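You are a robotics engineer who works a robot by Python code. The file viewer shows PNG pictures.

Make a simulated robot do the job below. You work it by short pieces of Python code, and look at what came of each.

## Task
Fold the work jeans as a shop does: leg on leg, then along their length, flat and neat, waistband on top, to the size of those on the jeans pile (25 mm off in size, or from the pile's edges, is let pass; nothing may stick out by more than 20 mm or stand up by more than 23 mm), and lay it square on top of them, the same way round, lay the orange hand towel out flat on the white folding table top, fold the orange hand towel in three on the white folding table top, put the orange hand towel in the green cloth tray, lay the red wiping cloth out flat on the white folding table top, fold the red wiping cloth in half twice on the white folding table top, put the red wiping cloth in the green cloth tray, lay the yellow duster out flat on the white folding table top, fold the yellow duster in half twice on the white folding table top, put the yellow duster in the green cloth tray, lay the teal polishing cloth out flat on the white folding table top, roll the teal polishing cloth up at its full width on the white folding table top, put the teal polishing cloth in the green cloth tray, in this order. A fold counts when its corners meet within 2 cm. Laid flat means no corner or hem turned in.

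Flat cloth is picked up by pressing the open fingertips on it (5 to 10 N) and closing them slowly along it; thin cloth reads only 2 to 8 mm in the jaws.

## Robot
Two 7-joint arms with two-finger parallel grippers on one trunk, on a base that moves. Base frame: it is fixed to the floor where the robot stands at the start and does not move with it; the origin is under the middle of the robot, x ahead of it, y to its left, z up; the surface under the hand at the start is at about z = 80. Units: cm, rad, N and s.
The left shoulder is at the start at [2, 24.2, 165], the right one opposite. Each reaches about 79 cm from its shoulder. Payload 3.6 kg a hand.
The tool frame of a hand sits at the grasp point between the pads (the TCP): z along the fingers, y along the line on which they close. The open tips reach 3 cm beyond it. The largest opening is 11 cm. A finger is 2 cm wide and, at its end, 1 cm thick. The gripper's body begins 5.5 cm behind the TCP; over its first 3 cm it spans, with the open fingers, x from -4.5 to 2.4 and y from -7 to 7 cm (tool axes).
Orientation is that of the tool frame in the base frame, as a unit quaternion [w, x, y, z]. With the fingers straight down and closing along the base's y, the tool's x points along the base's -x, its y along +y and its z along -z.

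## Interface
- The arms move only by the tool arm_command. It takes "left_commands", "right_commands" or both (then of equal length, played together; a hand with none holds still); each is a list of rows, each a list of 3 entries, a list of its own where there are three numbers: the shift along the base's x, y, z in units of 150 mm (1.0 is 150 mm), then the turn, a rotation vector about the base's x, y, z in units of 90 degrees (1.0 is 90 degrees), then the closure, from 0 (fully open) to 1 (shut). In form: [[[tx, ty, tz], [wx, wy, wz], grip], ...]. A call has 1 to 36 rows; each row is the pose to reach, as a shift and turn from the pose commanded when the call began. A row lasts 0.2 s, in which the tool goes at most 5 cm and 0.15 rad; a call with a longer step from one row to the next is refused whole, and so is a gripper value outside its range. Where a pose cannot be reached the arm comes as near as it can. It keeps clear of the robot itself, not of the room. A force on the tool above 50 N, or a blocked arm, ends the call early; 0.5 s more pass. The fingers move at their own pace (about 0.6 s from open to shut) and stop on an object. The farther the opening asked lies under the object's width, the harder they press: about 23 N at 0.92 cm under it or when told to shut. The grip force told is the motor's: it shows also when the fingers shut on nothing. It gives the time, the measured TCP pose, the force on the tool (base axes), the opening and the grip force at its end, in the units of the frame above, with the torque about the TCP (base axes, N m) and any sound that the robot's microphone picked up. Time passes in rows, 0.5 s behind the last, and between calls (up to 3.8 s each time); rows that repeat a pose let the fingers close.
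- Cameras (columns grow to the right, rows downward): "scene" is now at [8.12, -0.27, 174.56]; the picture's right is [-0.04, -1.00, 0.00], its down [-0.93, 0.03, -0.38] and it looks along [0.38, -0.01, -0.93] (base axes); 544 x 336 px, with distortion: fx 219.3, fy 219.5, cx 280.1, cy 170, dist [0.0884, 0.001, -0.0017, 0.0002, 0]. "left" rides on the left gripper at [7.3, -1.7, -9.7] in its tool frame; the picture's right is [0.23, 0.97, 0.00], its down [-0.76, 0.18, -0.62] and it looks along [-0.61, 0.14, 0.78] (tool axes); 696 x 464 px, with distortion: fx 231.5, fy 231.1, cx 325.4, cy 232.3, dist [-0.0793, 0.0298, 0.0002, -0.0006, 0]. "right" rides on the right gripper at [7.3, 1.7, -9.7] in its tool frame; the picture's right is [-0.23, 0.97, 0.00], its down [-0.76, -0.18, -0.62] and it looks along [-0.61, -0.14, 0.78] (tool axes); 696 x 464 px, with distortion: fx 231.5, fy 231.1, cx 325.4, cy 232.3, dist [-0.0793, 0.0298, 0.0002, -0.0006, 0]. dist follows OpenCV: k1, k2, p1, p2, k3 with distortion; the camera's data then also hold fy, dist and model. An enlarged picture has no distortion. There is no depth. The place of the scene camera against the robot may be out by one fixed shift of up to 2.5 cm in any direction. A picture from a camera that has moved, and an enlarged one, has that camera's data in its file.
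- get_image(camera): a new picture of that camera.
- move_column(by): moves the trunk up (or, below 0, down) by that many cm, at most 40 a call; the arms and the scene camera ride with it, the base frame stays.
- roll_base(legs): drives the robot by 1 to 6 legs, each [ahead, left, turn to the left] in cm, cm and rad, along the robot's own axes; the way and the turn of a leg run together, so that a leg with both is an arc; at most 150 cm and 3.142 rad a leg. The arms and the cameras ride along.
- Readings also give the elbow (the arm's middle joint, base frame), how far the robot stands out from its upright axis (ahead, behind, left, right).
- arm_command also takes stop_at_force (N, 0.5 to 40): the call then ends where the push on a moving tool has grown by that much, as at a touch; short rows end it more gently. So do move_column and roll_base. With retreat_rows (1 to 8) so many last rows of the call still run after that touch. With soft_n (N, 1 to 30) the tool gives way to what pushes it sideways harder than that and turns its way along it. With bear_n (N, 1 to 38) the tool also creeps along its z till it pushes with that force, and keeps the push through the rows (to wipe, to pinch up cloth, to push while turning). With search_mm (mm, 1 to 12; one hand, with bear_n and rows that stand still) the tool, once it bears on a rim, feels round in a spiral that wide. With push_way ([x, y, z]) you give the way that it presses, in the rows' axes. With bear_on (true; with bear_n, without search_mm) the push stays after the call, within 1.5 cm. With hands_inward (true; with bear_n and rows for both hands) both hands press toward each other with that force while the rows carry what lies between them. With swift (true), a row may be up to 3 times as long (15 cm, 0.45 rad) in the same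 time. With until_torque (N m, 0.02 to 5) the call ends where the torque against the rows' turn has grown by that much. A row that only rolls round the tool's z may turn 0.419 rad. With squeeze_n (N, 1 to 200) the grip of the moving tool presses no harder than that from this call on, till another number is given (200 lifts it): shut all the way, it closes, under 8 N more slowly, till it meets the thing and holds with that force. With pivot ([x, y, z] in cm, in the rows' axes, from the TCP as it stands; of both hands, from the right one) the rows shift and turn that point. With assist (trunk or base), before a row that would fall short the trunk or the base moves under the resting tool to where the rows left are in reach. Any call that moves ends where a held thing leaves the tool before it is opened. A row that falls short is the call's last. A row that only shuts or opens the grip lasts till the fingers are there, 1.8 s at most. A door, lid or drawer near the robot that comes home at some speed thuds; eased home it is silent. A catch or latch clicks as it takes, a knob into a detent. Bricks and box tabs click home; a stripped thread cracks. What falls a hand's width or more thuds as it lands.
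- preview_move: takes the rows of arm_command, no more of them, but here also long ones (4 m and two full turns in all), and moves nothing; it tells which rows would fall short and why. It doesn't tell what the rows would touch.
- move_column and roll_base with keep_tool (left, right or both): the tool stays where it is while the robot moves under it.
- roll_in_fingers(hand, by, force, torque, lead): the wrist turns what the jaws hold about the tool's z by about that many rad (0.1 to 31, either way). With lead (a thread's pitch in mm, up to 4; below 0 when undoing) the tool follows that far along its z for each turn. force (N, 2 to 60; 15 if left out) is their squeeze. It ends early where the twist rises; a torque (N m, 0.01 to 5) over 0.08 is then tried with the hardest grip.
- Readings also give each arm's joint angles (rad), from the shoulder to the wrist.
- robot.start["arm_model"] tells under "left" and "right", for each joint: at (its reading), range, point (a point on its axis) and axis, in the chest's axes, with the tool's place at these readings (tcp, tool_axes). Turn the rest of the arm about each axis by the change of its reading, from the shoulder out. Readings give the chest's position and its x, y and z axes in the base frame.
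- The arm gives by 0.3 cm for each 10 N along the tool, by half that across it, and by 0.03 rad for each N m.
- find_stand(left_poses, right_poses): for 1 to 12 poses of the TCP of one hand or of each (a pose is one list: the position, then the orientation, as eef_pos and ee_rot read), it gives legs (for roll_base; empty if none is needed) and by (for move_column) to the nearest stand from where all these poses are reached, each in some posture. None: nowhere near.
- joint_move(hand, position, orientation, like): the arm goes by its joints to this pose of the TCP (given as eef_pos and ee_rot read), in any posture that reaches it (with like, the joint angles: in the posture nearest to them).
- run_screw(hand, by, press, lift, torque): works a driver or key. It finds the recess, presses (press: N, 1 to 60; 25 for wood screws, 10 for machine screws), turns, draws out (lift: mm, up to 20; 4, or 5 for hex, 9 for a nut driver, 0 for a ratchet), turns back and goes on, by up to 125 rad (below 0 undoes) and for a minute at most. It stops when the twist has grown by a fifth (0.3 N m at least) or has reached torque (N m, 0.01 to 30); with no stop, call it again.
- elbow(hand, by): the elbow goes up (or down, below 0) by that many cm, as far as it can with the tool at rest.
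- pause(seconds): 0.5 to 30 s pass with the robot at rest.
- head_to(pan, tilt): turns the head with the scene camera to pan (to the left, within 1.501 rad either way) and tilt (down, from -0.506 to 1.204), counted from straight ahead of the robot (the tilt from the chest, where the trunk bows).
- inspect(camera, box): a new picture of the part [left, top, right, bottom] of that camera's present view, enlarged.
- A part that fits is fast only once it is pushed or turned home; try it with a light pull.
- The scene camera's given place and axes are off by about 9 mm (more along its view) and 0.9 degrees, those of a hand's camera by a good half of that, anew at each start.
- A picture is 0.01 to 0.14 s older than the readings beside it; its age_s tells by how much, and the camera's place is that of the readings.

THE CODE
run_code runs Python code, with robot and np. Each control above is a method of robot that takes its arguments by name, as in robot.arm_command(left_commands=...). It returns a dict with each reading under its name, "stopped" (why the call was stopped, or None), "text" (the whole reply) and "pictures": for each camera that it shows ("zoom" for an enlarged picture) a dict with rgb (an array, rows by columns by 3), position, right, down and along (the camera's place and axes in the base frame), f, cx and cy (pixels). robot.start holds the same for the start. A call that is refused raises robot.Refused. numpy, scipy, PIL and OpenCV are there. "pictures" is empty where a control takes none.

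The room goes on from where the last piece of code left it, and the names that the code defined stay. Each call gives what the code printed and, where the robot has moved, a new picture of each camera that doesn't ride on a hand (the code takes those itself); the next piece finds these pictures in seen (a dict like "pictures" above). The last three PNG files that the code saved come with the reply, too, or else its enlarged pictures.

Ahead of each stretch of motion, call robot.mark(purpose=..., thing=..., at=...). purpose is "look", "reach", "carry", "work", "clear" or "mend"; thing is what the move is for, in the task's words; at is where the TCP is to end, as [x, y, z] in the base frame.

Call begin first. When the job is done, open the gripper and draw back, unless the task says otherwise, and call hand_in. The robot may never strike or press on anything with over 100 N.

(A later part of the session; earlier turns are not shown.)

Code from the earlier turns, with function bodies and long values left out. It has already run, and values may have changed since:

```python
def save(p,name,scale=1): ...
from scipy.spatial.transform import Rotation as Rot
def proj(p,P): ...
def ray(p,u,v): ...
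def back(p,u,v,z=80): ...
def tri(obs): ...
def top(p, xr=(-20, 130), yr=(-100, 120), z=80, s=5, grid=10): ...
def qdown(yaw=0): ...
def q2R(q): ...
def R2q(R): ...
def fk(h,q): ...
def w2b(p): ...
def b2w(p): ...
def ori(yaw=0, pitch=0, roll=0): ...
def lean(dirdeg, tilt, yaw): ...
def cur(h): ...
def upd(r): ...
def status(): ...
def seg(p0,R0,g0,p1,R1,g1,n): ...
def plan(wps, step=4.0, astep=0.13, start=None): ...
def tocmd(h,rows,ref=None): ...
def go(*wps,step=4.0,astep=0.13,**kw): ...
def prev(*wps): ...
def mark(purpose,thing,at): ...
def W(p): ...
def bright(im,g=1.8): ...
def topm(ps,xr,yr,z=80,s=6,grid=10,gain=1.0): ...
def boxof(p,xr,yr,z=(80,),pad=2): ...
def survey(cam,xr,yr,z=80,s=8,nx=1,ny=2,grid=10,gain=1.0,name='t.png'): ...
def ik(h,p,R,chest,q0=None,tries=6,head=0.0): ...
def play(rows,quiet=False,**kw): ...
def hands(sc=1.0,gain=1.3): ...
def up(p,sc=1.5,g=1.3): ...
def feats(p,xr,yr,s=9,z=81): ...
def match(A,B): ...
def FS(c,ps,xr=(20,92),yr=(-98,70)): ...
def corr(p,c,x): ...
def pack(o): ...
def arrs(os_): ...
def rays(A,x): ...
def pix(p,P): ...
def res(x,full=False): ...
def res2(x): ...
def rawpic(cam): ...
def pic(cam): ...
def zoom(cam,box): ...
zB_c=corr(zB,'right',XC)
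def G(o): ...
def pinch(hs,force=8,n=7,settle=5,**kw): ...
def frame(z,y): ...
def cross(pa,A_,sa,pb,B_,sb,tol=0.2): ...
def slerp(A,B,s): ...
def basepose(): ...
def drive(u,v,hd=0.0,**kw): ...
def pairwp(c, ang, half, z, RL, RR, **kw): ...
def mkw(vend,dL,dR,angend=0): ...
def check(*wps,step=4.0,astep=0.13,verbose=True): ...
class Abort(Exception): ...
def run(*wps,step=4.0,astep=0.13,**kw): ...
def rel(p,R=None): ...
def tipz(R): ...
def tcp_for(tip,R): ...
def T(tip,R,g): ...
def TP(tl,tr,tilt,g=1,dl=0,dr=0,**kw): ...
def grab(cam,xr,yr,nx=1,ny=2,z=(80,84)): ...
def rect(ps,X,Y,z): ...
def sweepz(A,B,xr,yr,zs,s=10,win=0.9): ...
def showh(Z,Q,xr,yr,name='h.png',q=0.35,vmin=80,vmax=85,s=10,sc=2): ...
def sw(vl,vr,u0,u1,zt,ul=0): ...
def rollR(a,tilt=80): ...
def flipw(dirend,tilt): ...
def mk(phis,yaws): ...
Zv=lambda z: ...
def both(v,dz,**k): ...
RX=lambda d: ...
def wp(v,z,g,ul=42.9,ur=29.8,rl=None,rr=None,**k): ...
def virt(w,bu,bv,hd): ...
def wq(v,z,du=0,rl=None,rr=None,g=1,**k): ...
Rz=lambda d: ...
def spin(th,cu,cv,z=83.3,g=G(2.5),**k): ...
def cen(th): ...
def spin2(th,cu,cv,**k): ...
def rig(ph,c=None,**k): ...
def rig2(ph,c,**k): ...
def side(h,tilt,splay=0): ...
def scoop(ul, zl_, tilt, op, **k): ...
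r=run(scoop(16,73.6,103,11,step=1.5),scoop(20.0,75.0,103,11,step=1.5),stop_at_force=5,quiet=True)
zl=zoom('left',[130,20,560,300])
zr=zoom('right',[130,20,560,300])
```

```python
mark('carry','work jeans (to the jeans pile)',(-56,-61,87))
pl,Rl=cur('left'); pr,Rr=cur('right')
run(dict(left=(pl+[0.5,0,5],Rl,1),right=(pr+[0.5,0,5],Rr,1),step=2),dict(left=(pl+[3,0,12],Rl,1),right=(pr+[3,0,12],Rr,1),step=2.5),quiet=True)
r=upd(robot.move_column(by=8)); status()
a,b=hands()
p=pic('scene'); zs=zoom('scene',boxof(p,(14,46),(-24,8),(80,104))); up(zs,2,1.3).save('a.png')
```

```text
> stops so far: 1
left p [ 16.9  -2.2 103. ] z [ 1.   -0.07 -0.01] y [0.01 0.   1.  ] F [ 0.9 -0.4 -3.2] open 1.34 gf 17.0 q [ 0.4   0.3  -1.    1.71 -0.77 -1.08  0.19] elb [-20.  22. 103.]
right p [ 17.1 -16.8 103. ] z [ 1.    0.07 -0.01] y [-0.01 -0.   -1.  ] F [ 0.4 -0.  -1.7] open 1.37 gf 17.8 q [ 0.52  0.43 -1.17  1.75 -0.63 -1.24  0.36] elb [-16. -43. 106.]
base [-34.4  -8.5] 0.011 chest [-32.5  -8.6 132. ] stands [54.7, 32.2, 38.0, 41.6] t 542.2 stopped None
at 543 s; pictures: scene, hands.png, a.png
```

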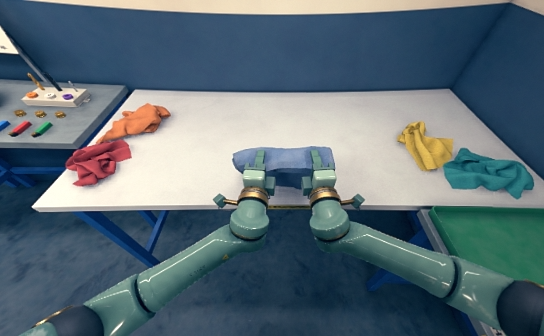

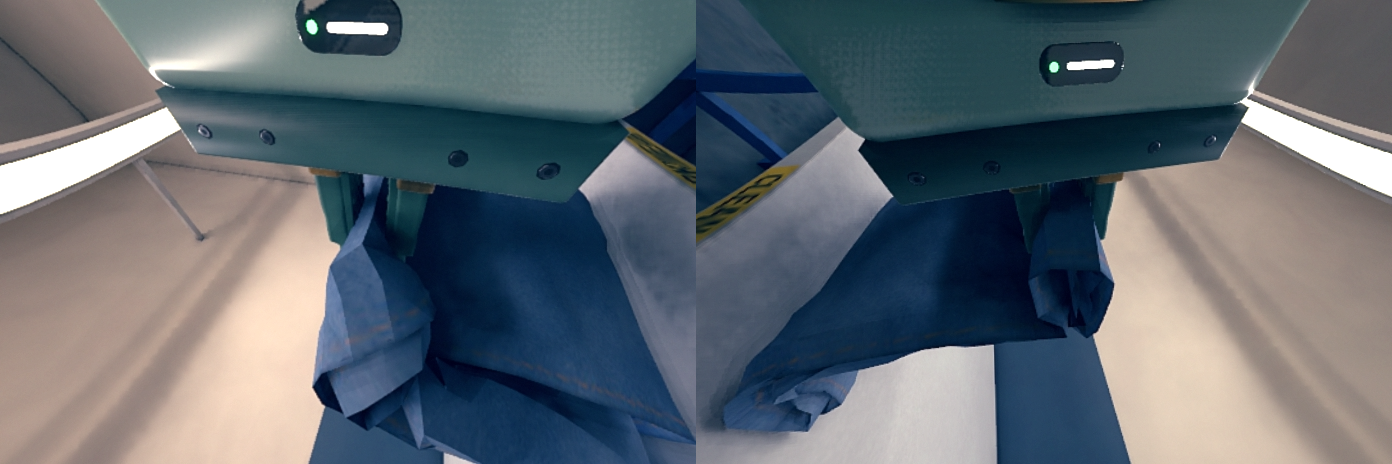

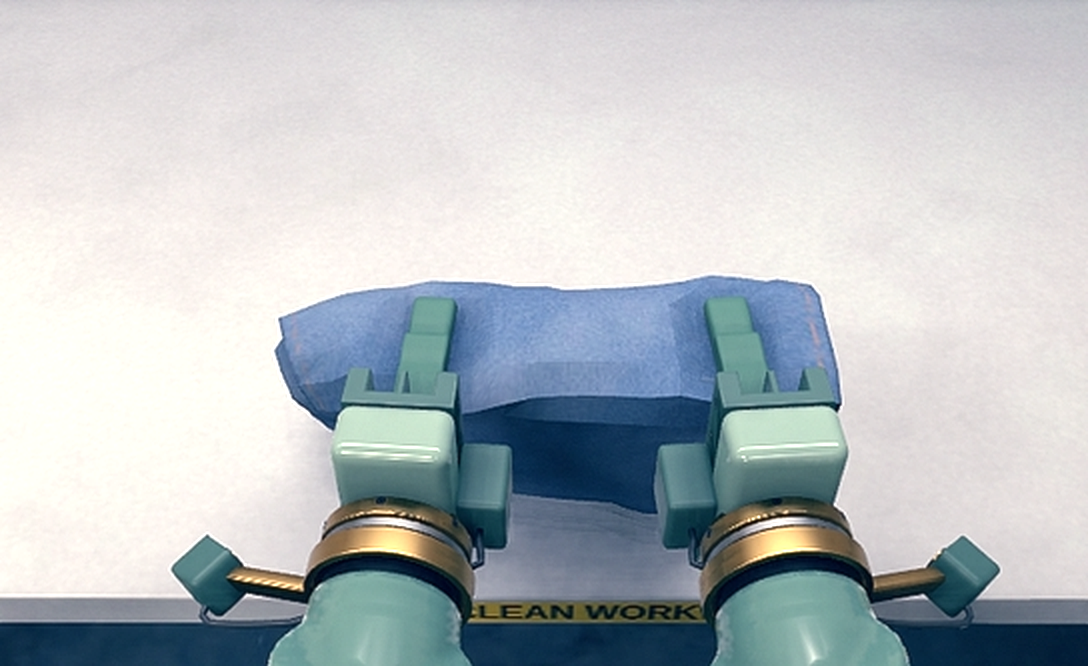

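```python
r=upd(robot.move_column(by=17)); status()
a,b=hands(gain=1.8)
p=pic('right'); zr=zoom('right',[330,0,696,300]); up(zr,1.5,2.2).rotate(-90,expand=True).save('b.png')
p=pic('left'); zl=zoom('left',[0,0,400,300]); up(zl,1.5,2.0).rotate(90,expand=True).save('c.png')
```

```text
left p [ 17.   -2.3 119.8] z [ 1.   -0.07 -0.01] y [0.01 0.   1.  ] F [-0.8  0.1 -2.9] open 1.35 gf 17.6 q [ 0.17  0.09 -0.66  1.65 -0.99 -0.72 -0.09] elb [-25.  16. 119.]
right p [ 16.8 -16.8 119.8] z [ 1.    0.07 -0.01] y [-0.01 -0.   -1.  ] F [ 0.8  0.8 -2. ] open 1.37 gf 18.1 q [ 0.19  0.19 -0.71  1.69 -0.92 -0.78 -0.02] elb [-24. -37. 119.]
base [-34.4  -8.5] 0.011 chest [-34.2  -8.9 148.9] stands [54.6, 32.2, 31.6, 35.0] t 545.6 stopped None
at 548 s; pictures: scene, hands.png, b.png, c.png
```

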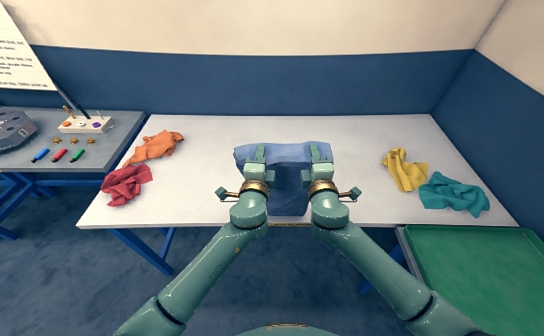

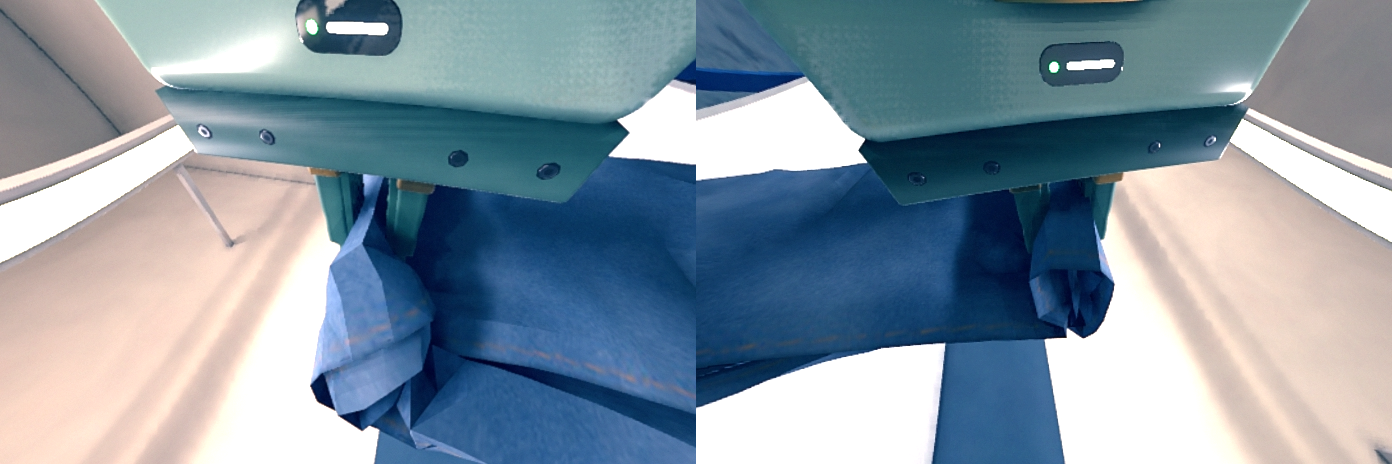

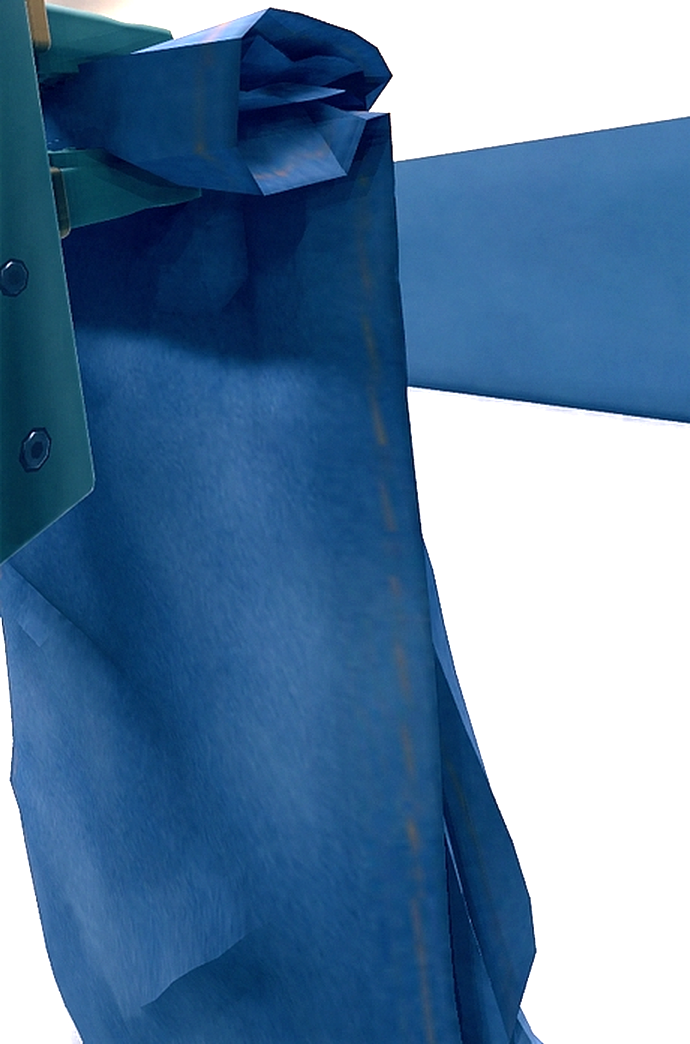

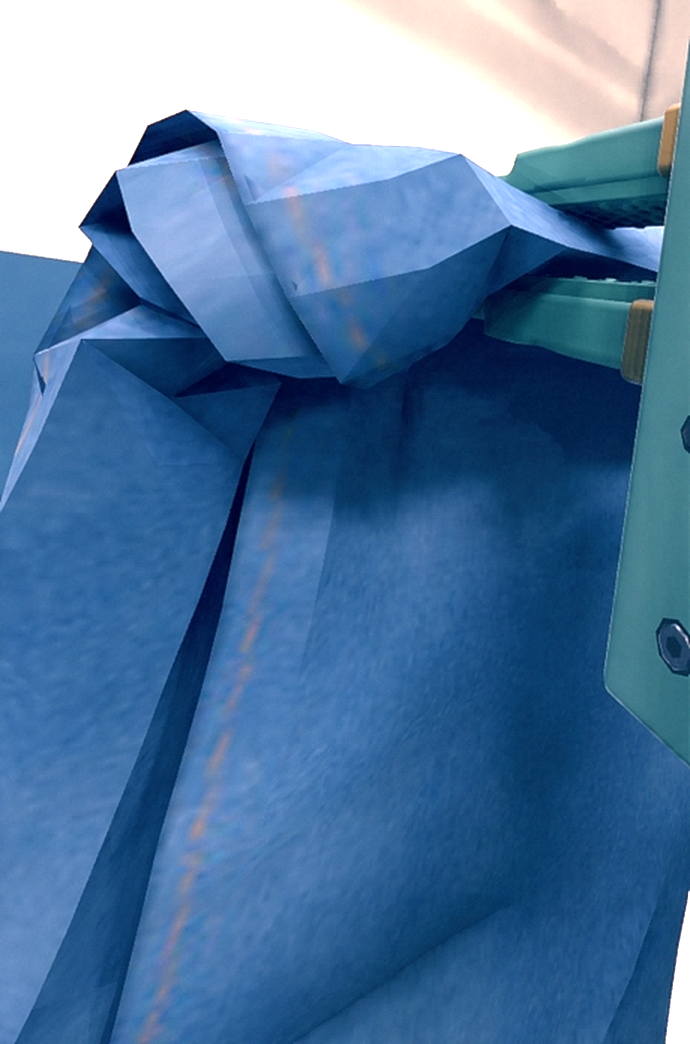

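```python
p=pic('scene'); zs=zoom('scene',boxof(p,(14,28),(-26,10),(84,122))); up(zs,1.5,1.5).save('a.png')
drive(-46,-10,-90)
ps=survey('scene',(-85,-25),(-105,-45),z=84.3,s=12,ny=2,gain=1.3)
```

```text
left p [-40.4 -61.7 120. ] z [-0.07 -1.   -0.01] y [-0.   -0.01  1.  ] F [-1.3 -0.4 -3.7] open 1.34 gf 17.0 q [ 0.17  0.09 -0.66  1.65 -0.98 -0.72 -0.09] elb [-21. -20. 119.]
right p [-54.8 -61.7 119.9] z [ 0.06 -1.   -0.01] y [-0.    0.01 -1.  ] F [ 0.7  0.6 -2.1] open 1.37 gf 17.8 q [ 0.2   0.19 -0.71  1.69 -0.91 -0.79 -0.03] elb [-74. -21. 119.]
base [-46.3 -10.1] -1.566 chest [-46.5 -10.6 148.9] stands [54.6, 31.3, 31.5, 35.0] t 552.2 stopped None
at 553 s; pictures: scene, a.png, t.png
```

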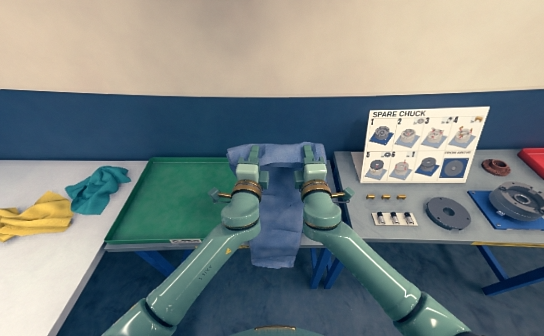

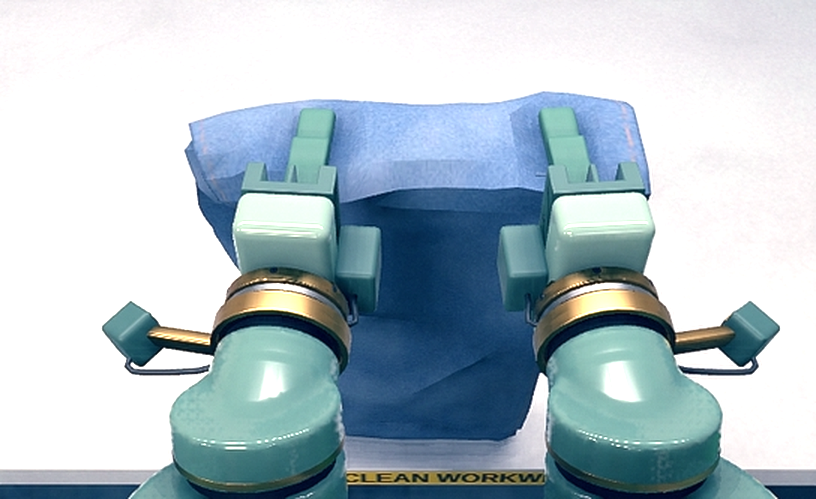

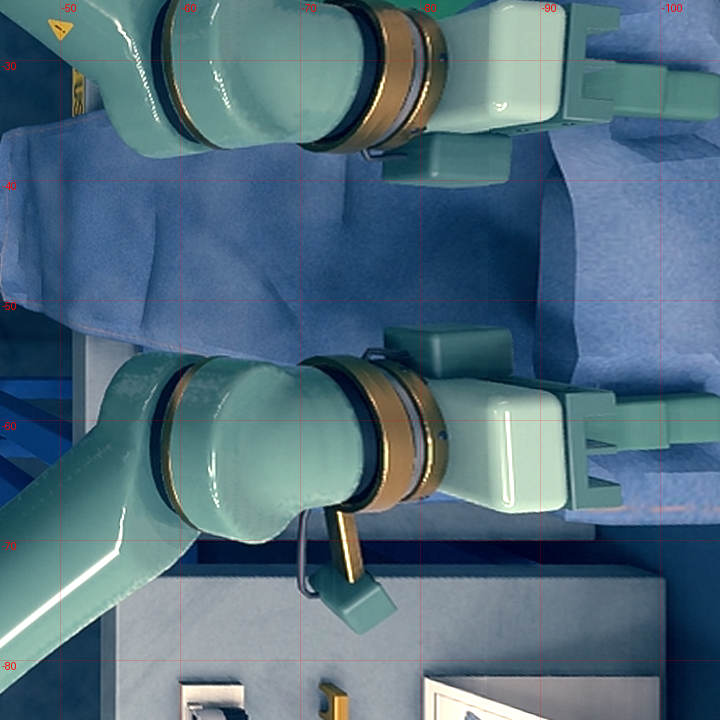

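```python
zs=zoom('scene',[205,170,345,285]); up(zs,2,1.5).save('a.png')
p=pic('right'); zr=zoom('right',[330,0,696,300]); up(zr,1.2,2.2).rotate(-90,expand=True).save('b.png')
p=pic('left'); zl=zoom('left',[0,0,400,300]); up(zl,1.2,2.0).rotate(90,expand=True).save('c.png')
```

```text
at 555 s; pictures: a.png, b.png, c.png
```

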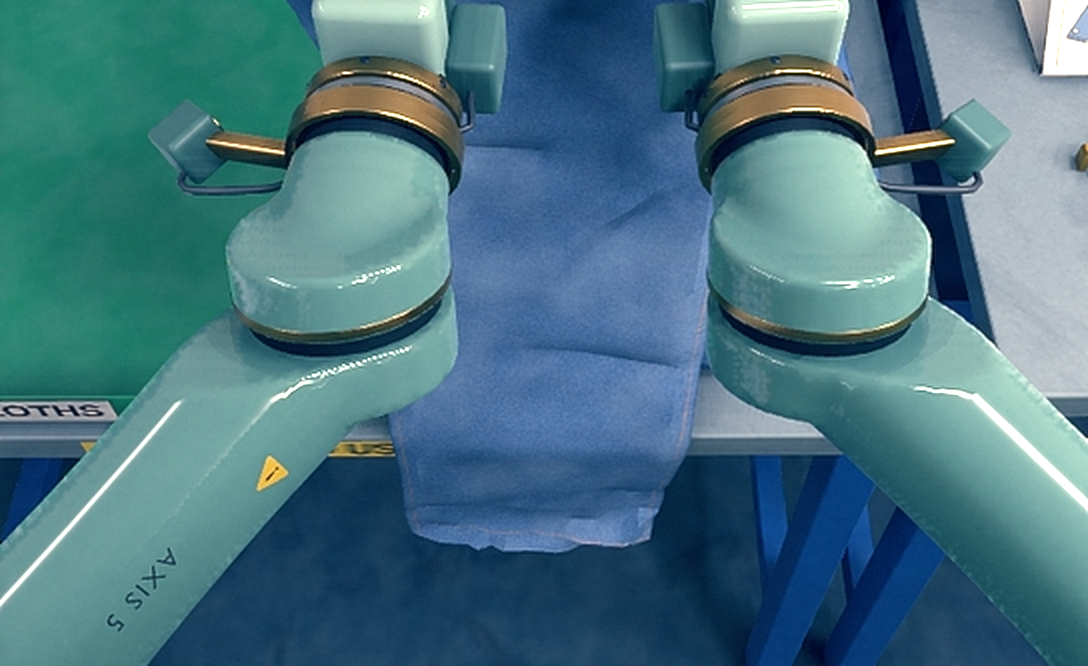

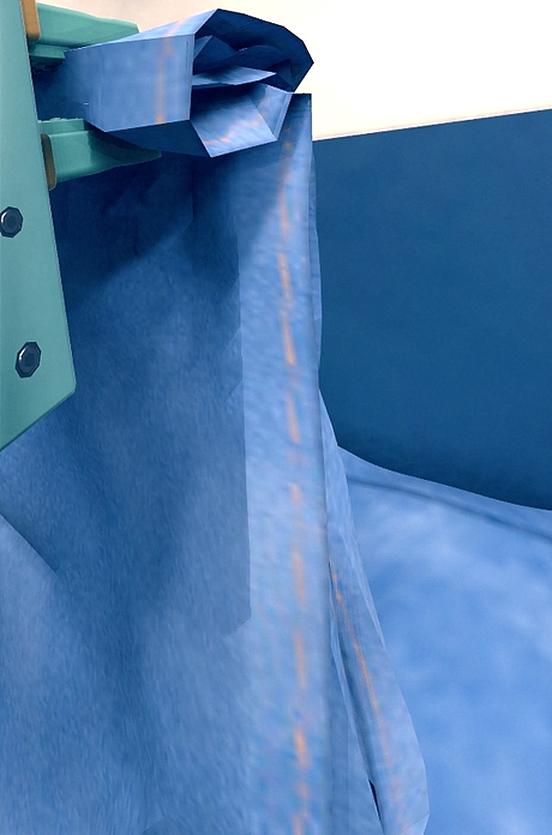

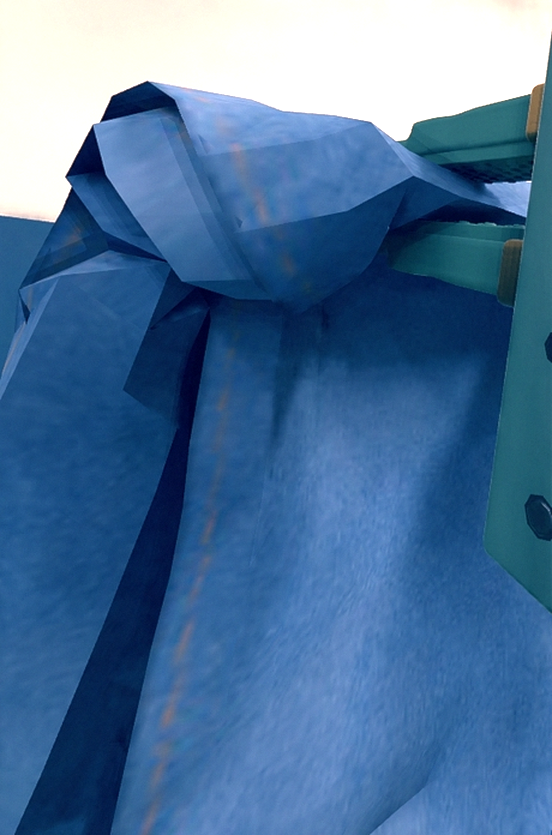

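```python
mark('mend','work jeans (lift legs free)',(-47,-62,148))
pl,Rl=cur('left'); pr,Rr=cur('right')
r=upd(robot.move_column(by=6))
pl,Rl=cur('left'); pr,Rr=cur('right')
run(dict(left=([pl[0],pl[1],148],Rl,1),right=([pr[0],pr[1],148],Rr,1),step=3))
zs=zoom('scene',[170,130,380,300]); up(zs,2,1.5).save('a.png')
a,b=hands(gain=1.6)
```

```text
> stops so far: 1
left p [-40.2 -62.  148.1] z [-0.07 -1.   -0.01] y [ 0.   -0.01  1.  ] F [-0.8  0.7 -3.5] open 1.33 gf 16.8 q [ 0.38 -0.14 -0.5   2.08 -0.19 -1.2  -0.87] elb [-28. -26. 127.]
right p [-54.6 -61.7 148. ] z [ 0.06 -1.   -0.01] y [-0.    0.01 -1.  ] F [ 1.3 -0.7 -2.3] open 1.37 gf 17.7 q [ 0.39 -0.06 -0.49  2.13 -0.14 -1.23 -0.83] elb [-67. -26. 127.]
base [-46.2 -10.1] -1.564 chest [-46.4 -10.5 155. ] stands [54.7, 31.3, 30.2, 30.0] t 558.3 stopped None
at 559 s; pictures: scene, a.png, hands.png
```

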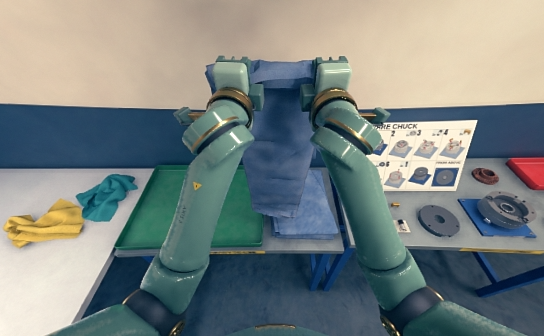

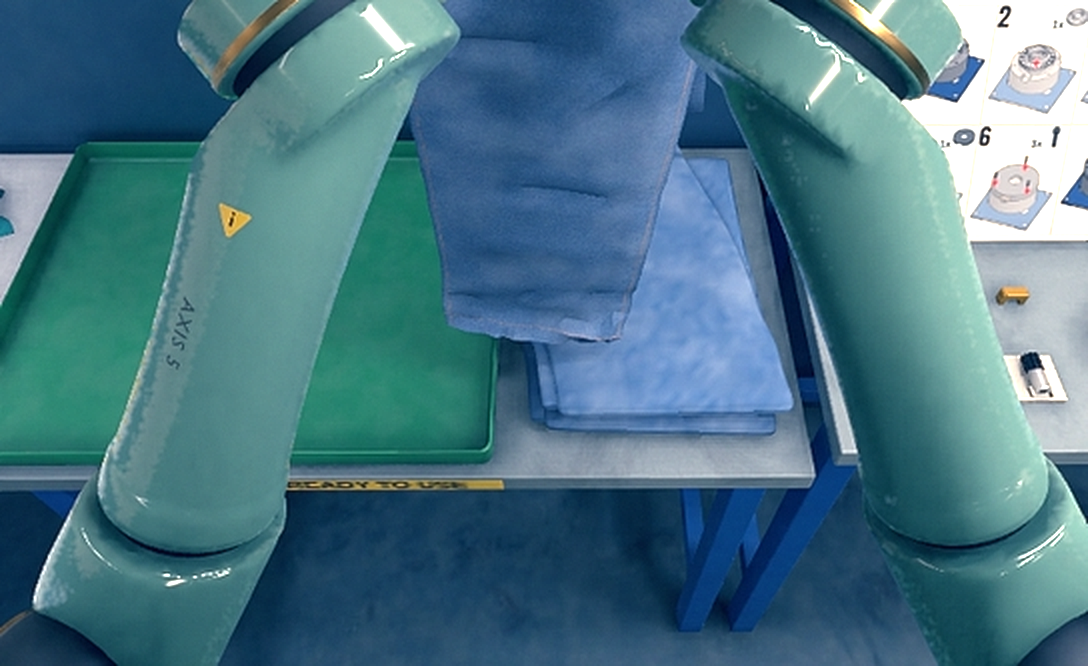

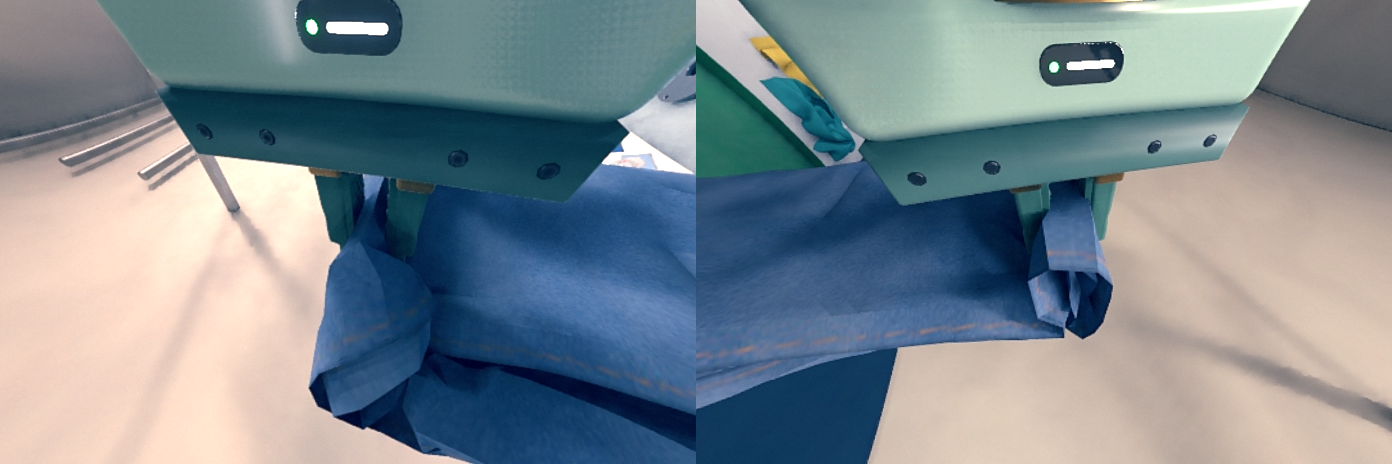

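```python
def onv(p,u_,v_,vv):
    d=ray(p,u_,v_); t=(vv-p['position'][1])/d[1]; return (p['position']+t*d).round(1)
for nm,(a_,b_),z in [('pile front R',(792,408),84.3),('pile front L',(560,413),84.3),('pile knee R',(727,160),83.5),('table FR',(814,478),80),('table edge',(505,478),80),('tray FR rim',(492,452),83.8),('tray BR?',(82,146),83.8),('pile bottom L',(533,428),80.5),('pile L',(527,345),81)]:
    print(nm,back(zs,a_/2,b_/2,z).round(1))
for nm,(a_,b_) in [('hemL',(447,326)),('hemR',(620,340)),('kneeL',(412,110)),('kneeR',(692,65))]: print(nm,onv(zs,a_/2,b_/2,-65.7))
print(zs['position'])
topm([zs],(-78,-36),(-102,-52),z=84.3,s=14,gain=1.3).save('t.png')
topm([zB_c],(-78,-36),(-102,-52),z=84.3,s=14,gain=1.3).save('t2.png')
```

```text
pile front R [-69.  -59.3  84.3]
pile front L [-45.3 -58.8  84.3]
pile knee R [-66.9 -93.5  83.5]
table FR [-71.1 -53.7  80. ]
table edge [-39.8 -53.8  80. ]
tray FR rim [-38.6 -55.   83.8]
tray BR? [ 16.3 -95.8  83.8]
pile bottom L [-42.5 -58.9  80.5]
pile L [-41.7 -68.4  81. ]
hemL [-33.8 -65.7  89.7]
hemR [-51.6 -65.7  86.8]
kneeL [-34.2 -65.7 121.2]
kneeR [-54.7 -65.7 125.7]
[-45.08732273 -19.66362424 168.31993654]
at 559 s; pictures: t.png, t2.png
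```

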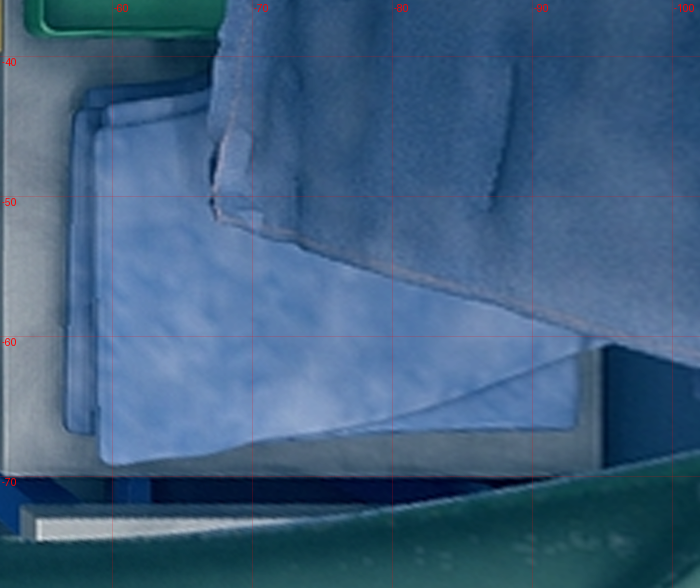

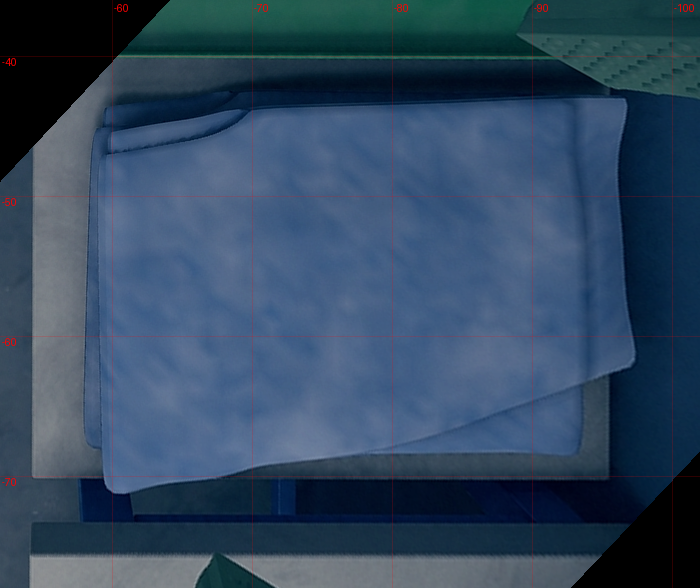

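```python
zs2=zoom('scene',[180,45,380,185]); up(zs2,2,1.5).save('a.png')
p=pic('right'); zr=zoom('right',[330,0,696,300]); up(zr,1.3,1.8).rotate(-90,expand=True).save('b.png')
p=pic('left'); zl=zoom('left',[0,0,400,300]); up(zl,1.3,1.8).rotate(90,expand=True).save('c.png')
```

```text
at 564 s; pictures: a.png, b.png, c.png
```

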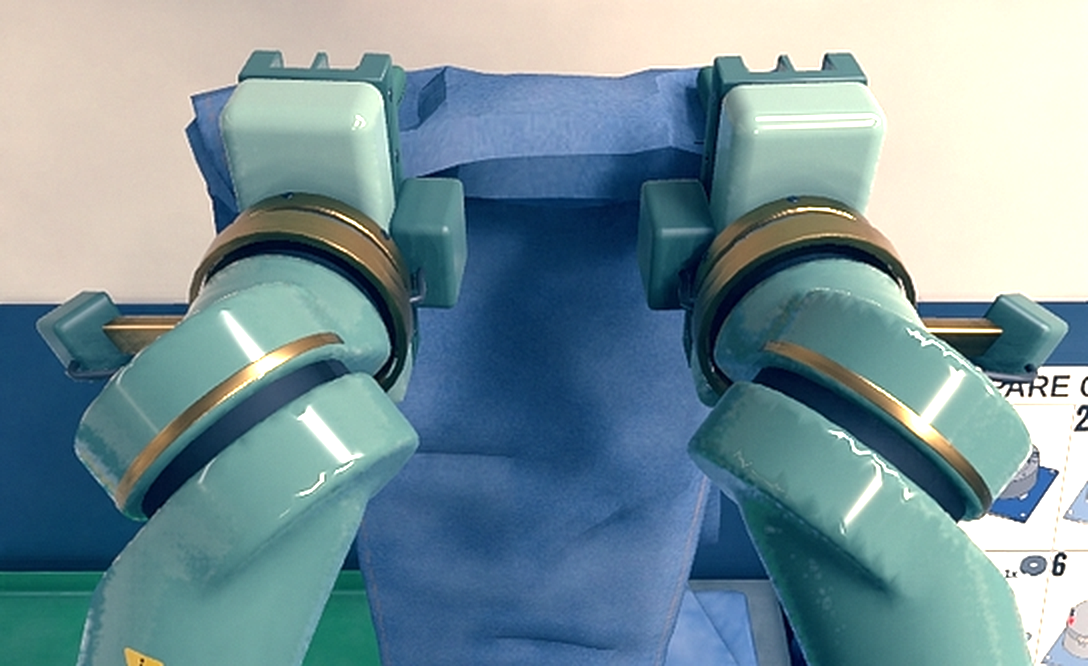

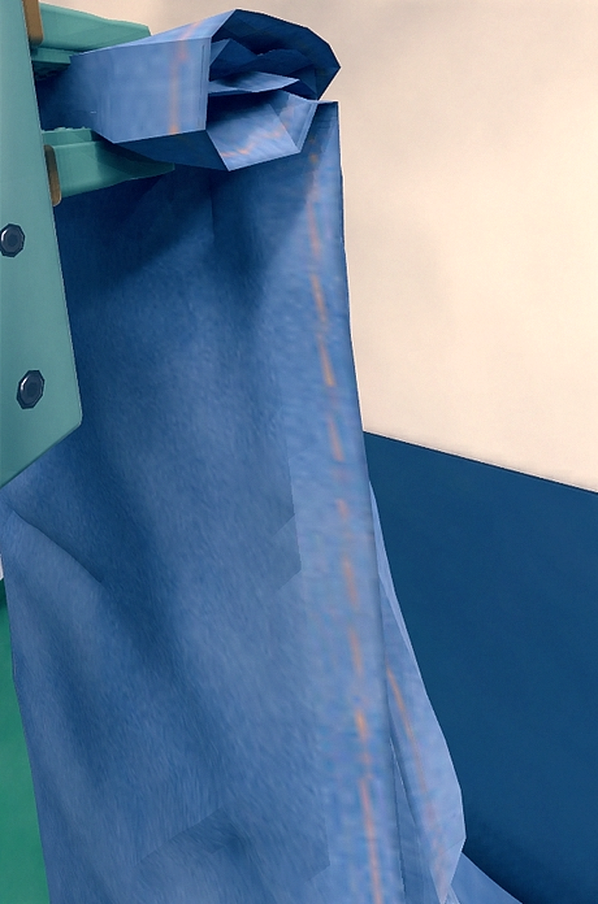

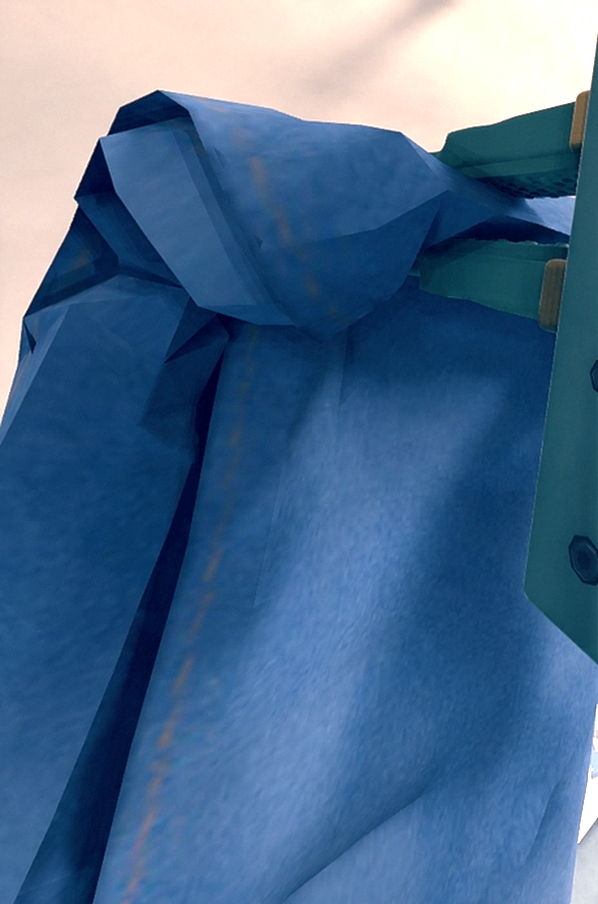

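```python
mark('carry','work jeans (to the jeans pile)',(-56,-61,89))
pl,Rl0=cur('left'); pr,Rr0=cur('right')
mid0=(pl+pr)/2; OL,OR=pl-mid0,pr-mid0; OL[1]=OR[1]=0; OL[2]=OR[2]=0
RY=lambda d: Rot.from_euler('y',d,degrees=True)
def hold(u,v,z,roll=0,pitch=0,yaw=0,g=1,**k):
    # midpoint of the two TCPs; roll>0 lowers the left hand; pitch>0 points the fingers down; yaw about z
    R=Rz(yaw)*RX(pitch)*RY(roll); m=np.array([u,v,z])
    return dict(left=(m+R.apply(OL),R*Rl0,g),right=(m+R.apply(OR),R*Rr0,g),**k)
print(hold(0,0,0,7)['left'][0],hold(0,0,0,0,10)['left'][1].apply([0,0,1]))
run(hold(mid0[0],mid0[1]+4,148.5,7,step=2),quiet=True)
drive(-55.5,-17,-90)
zs=zoom('scene',[170,130,380,300]); up(zs,2,1.5).save('a.png')
```

```text
[ 7.15170842  0.         -0.87811938] [-0.07255982 -0.97979318 -0.18638773]
  > stops so far: 1
left p [-49.7 -64.8 147.7] z [-0.08 -1.   -0.  ] y [ 0.12 -0.01  0.99] F [-0.9  0.5 -2.6] open 1.32 gf 16.3 q [ 0.32 -0.06 -0.6   2.22 -0.22 -1.29 -0.65] elb [-35. -32. 126.]
right p [-64.1 -64.7 149.5] z [ 0.06 -1.   -0.02] y [-0.12  0.01 -0.99] F [ 0.7  0.6 -2.1] open 1.37 gf 19.0 q [ 0.36 -0.06 -0.55  2.27 -0.12 -1.39 -0.92] elb [-77. -32. 127.]
base [-55.6 -17.1] -1.577 chest [-55.7 -17.2 155.1] stands [50.7, 32.1, 30.3, 30.0] t 568.3 stopped None
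at 569 s; pictures: scene, a.png
```

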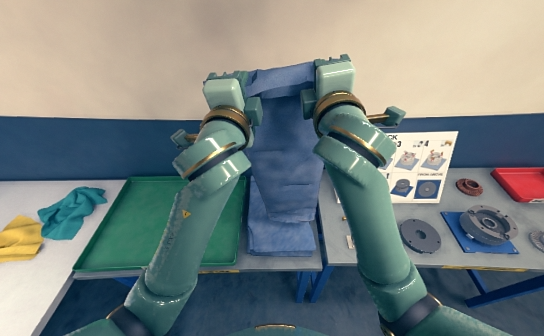

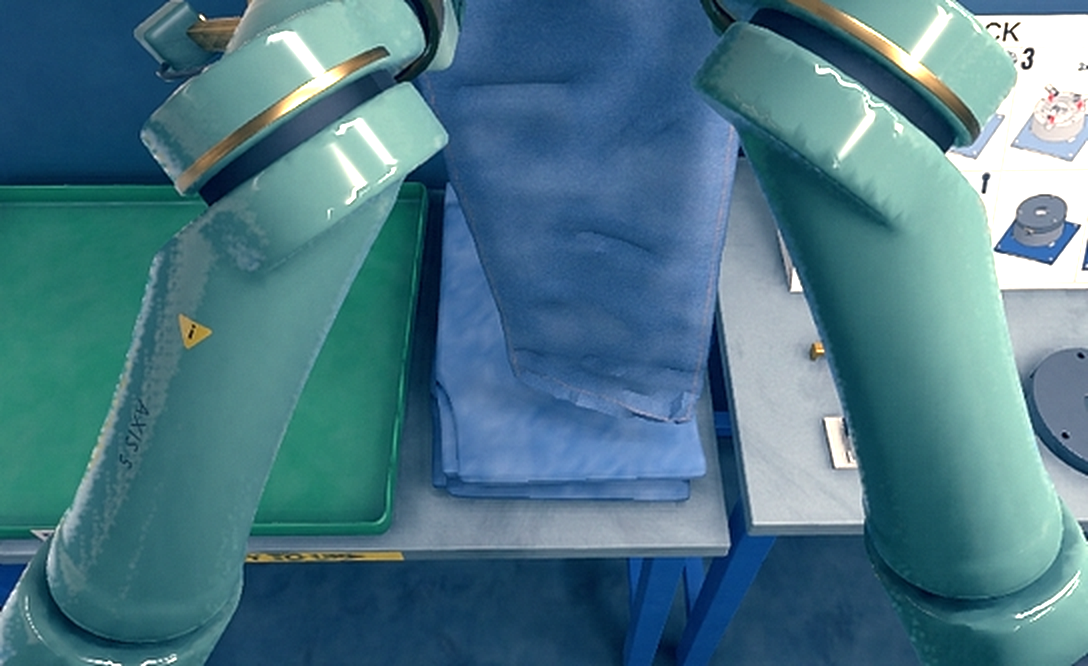

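```python
zs=zoom('scene',[215,140,365,285]); up(zs,2,1.5).save('a.png')
print(zs['rgb'].shape)
```

```text
(333, 544, 3)
at 573 s; pictures: a.png
```

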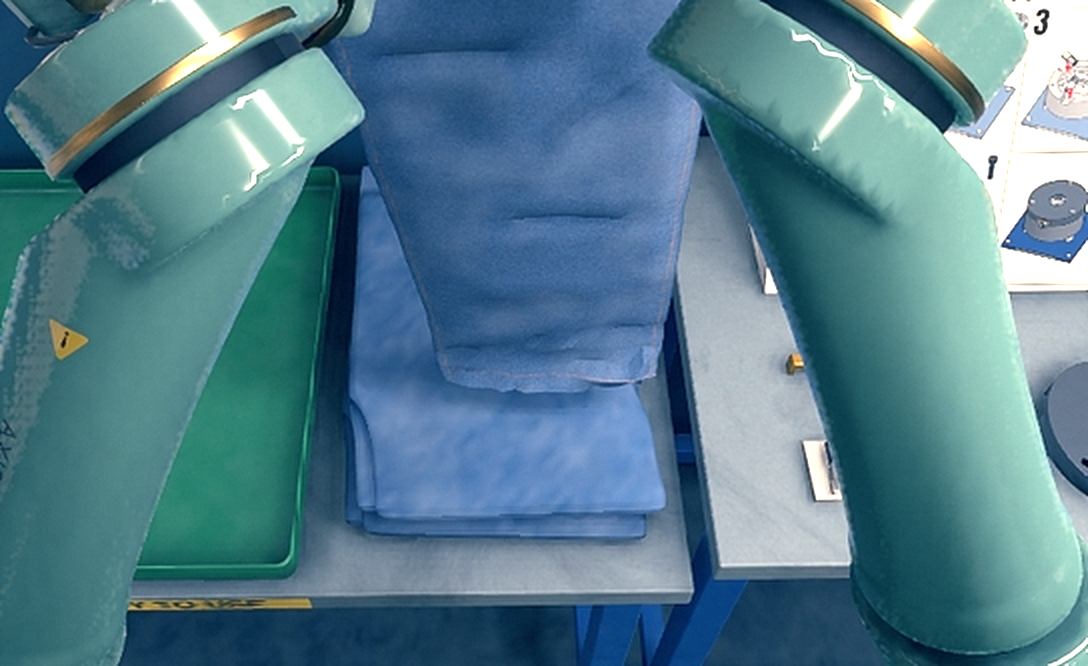

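```python
for nm,(a_,b_),z in [('pile front R',(665,508),84.3),('pile front L',(378,516),84.3),('pile waist L',(362,168),84.3),('pile L',(350,395),84.3),('table FR',(692,594),80),('tray FR rim',(295,565),83.8)]:
    print(nm,back(zs,a_/2,b_/2,z).round(1))
for nm,(a_,b_) in [('hemL',(444,376)),('hemR',(654,377)),('hemMid',(545,392)),('kneeL',(366,160)),('kneeR',(700,115))]: print(nm,onv(zs,a_/2,b_/2,-68.7))
zs=zoom('scene',[215,140,365,285]); up(zs,2,1.5).save('a.png')
```

```text
pile front R [-69.  -59.2  84.3]
pile front L [-45.3 -58.8  84.3]
pile waist L [-41.2 -96.   84.3]
pile L [-42.1 -69.7  84.3]
table FR [-71.1 -53.7  80. ]
tray FR rim [-38.8 -55.1  83.8]
hemL [-50.7 -68.7  89.5]
hemR [-68.6 -68.7  89. ]
hemMid [-59.4 -68.7  86.5]
kneeL [-46.8 -68.7 118.1]
kneeR [-67.5 -68.7 122.2]
at 575 s; pictures: a.png
```

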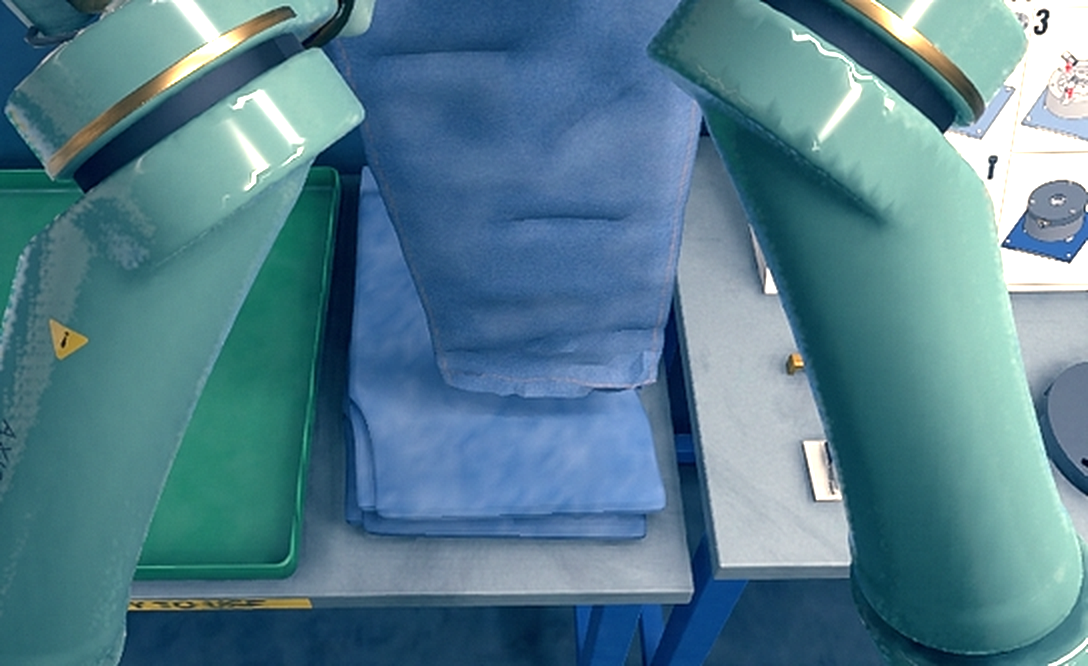

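```python
drive(-55.6,-8.5,-90)
m=(cur('left')[0]+cur('right')[0])/2; print(m)
UM=-56.8
w=[hold(UM,-54.0,148.3,5.2,step=1.5)]
run(*w)
print(check(hold(UM,-64,141.5,5.2),hold(UM,-72,133.5,5.2)))
zs=zoom('scene',[215,140,365,285]); up(zs,2,1.5).save('a.png')
```

```text
left p [-49.5 -56.3 147.6] z [-0.07 -1.   -0.01] y [ 0.12 -0.02  0.99] F [ 0.1 -1.2 -3.8] open 1.31 gf 16.7 q [ 0.32 -0.06 -0.6   2.22 -0.22 -1.3  -0.65] elb [-35. -22. 126.]
right p [-63.9 -56.3 149.4] z [ 0.07 -1.   -0.02] y [-0.12  0.01 -0.99] F [ 0.5 -0.8 -2.9] open 1.37 gf 17.7 q [ 0.36 -0.06 -0.55  2.26 -0.12 -1.38 -0.92] elb [-77. -24. 127.]
base [-55.6  -8.7] -1.566 chest [-55.8  -9.  155.1] stands [51.0, 32.4, 30.2, 30.1] t 577.1 stopped None
[-56.65744483 -56.31070232 148.51      ]
  > stops so far: 1
left p [-49.6 -53.7 147.6] z [-0.08 -1.   -0.01] y [ 0.1  -0.02  1.  ] F [-0.7  0.6 -3.2] open 1.31 gf 16.9 q [ 0.28 -0.06 -0.64  2.29 -0.23 -1.34 -0.67] elb [-35. -21. 126.]
right p [-64.  -53.9 149. ] z [ 0.06 -1.   -0.02] y [-0.09  0.01 -1.  ] F [ 0.9 -0.2 -3.2] open 1.37 gf 18.2 q [ 0.29 -0.06 -0.58  2.34 -0.16 -1.4  -0.9 ] elb [-76. -22. 126.]
base [-55.6  -8.7] -1.566 chest [-55.8  -8.7 155.1] stands [48.4, 32.4, 30.2, 30.2] t 578.3 stopped None
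True
at 579 s; pictures: scene, a.png
```

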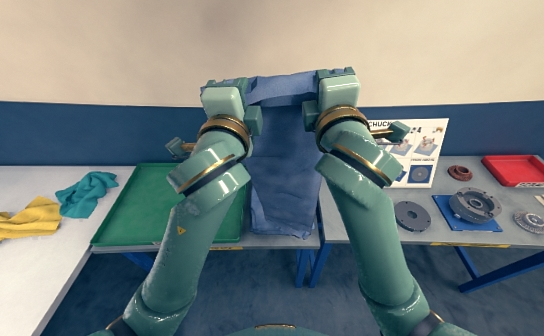

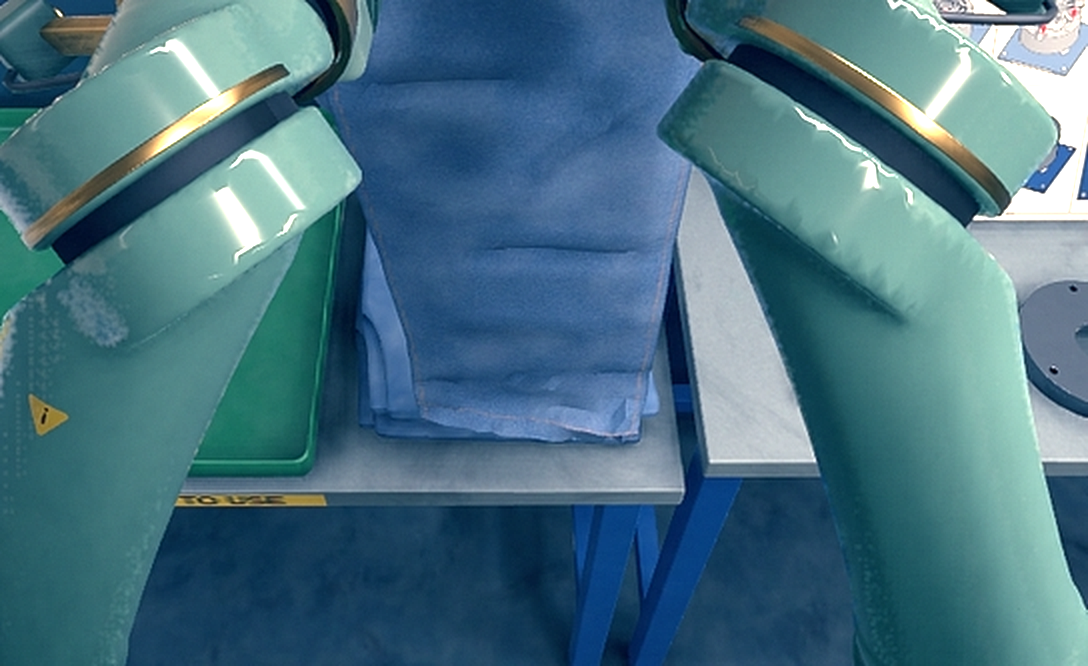

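```python
run(hold(UM,-64,141.5,5.2,step=1.5),hold(UM,-72,134,5.2,step=1.8))
zs=zoom('scene',[215,140,365,285]); up(zs,2,1.5).save('a.png')
topm([zs],(-78,-36),(-102,-52),z=85.3,s=14,gain=1.3).save('t.png')
```

```text
> stops so far: 1
left p [-49.6 -72.1 133.3] z [-0.08 -1.   -0.01] y [ 0.09 -0.01  1.  ] F [-1.8  0.5 -3.2] open 1.31 gf 16.5 q [ 0.52 -0.04 -0.53  1.36 -0.71 -0.61 -0.29] elb [-34. -28. 129.]
right p [-63.8 -72.2 134.7] z [ 0.06 -1.   -0.01] y [-0.09  0.01 -1.  ] F [ 0.4  0.2 -1. ] open 1.37 gf 17.9 q [ 0.51 -0.   -0.49  1.43 -0.6  -0.63 -0.57] elb [-78. -28. 129.]
base [-55.6  -8.7] -1.566 chest [-55.8  -8.8 155. ] stands [66.7, 32.4, 30.2, 30.3] t 586.4 stopped None
at 587 s; pictures: scene, a.png, t.png
```

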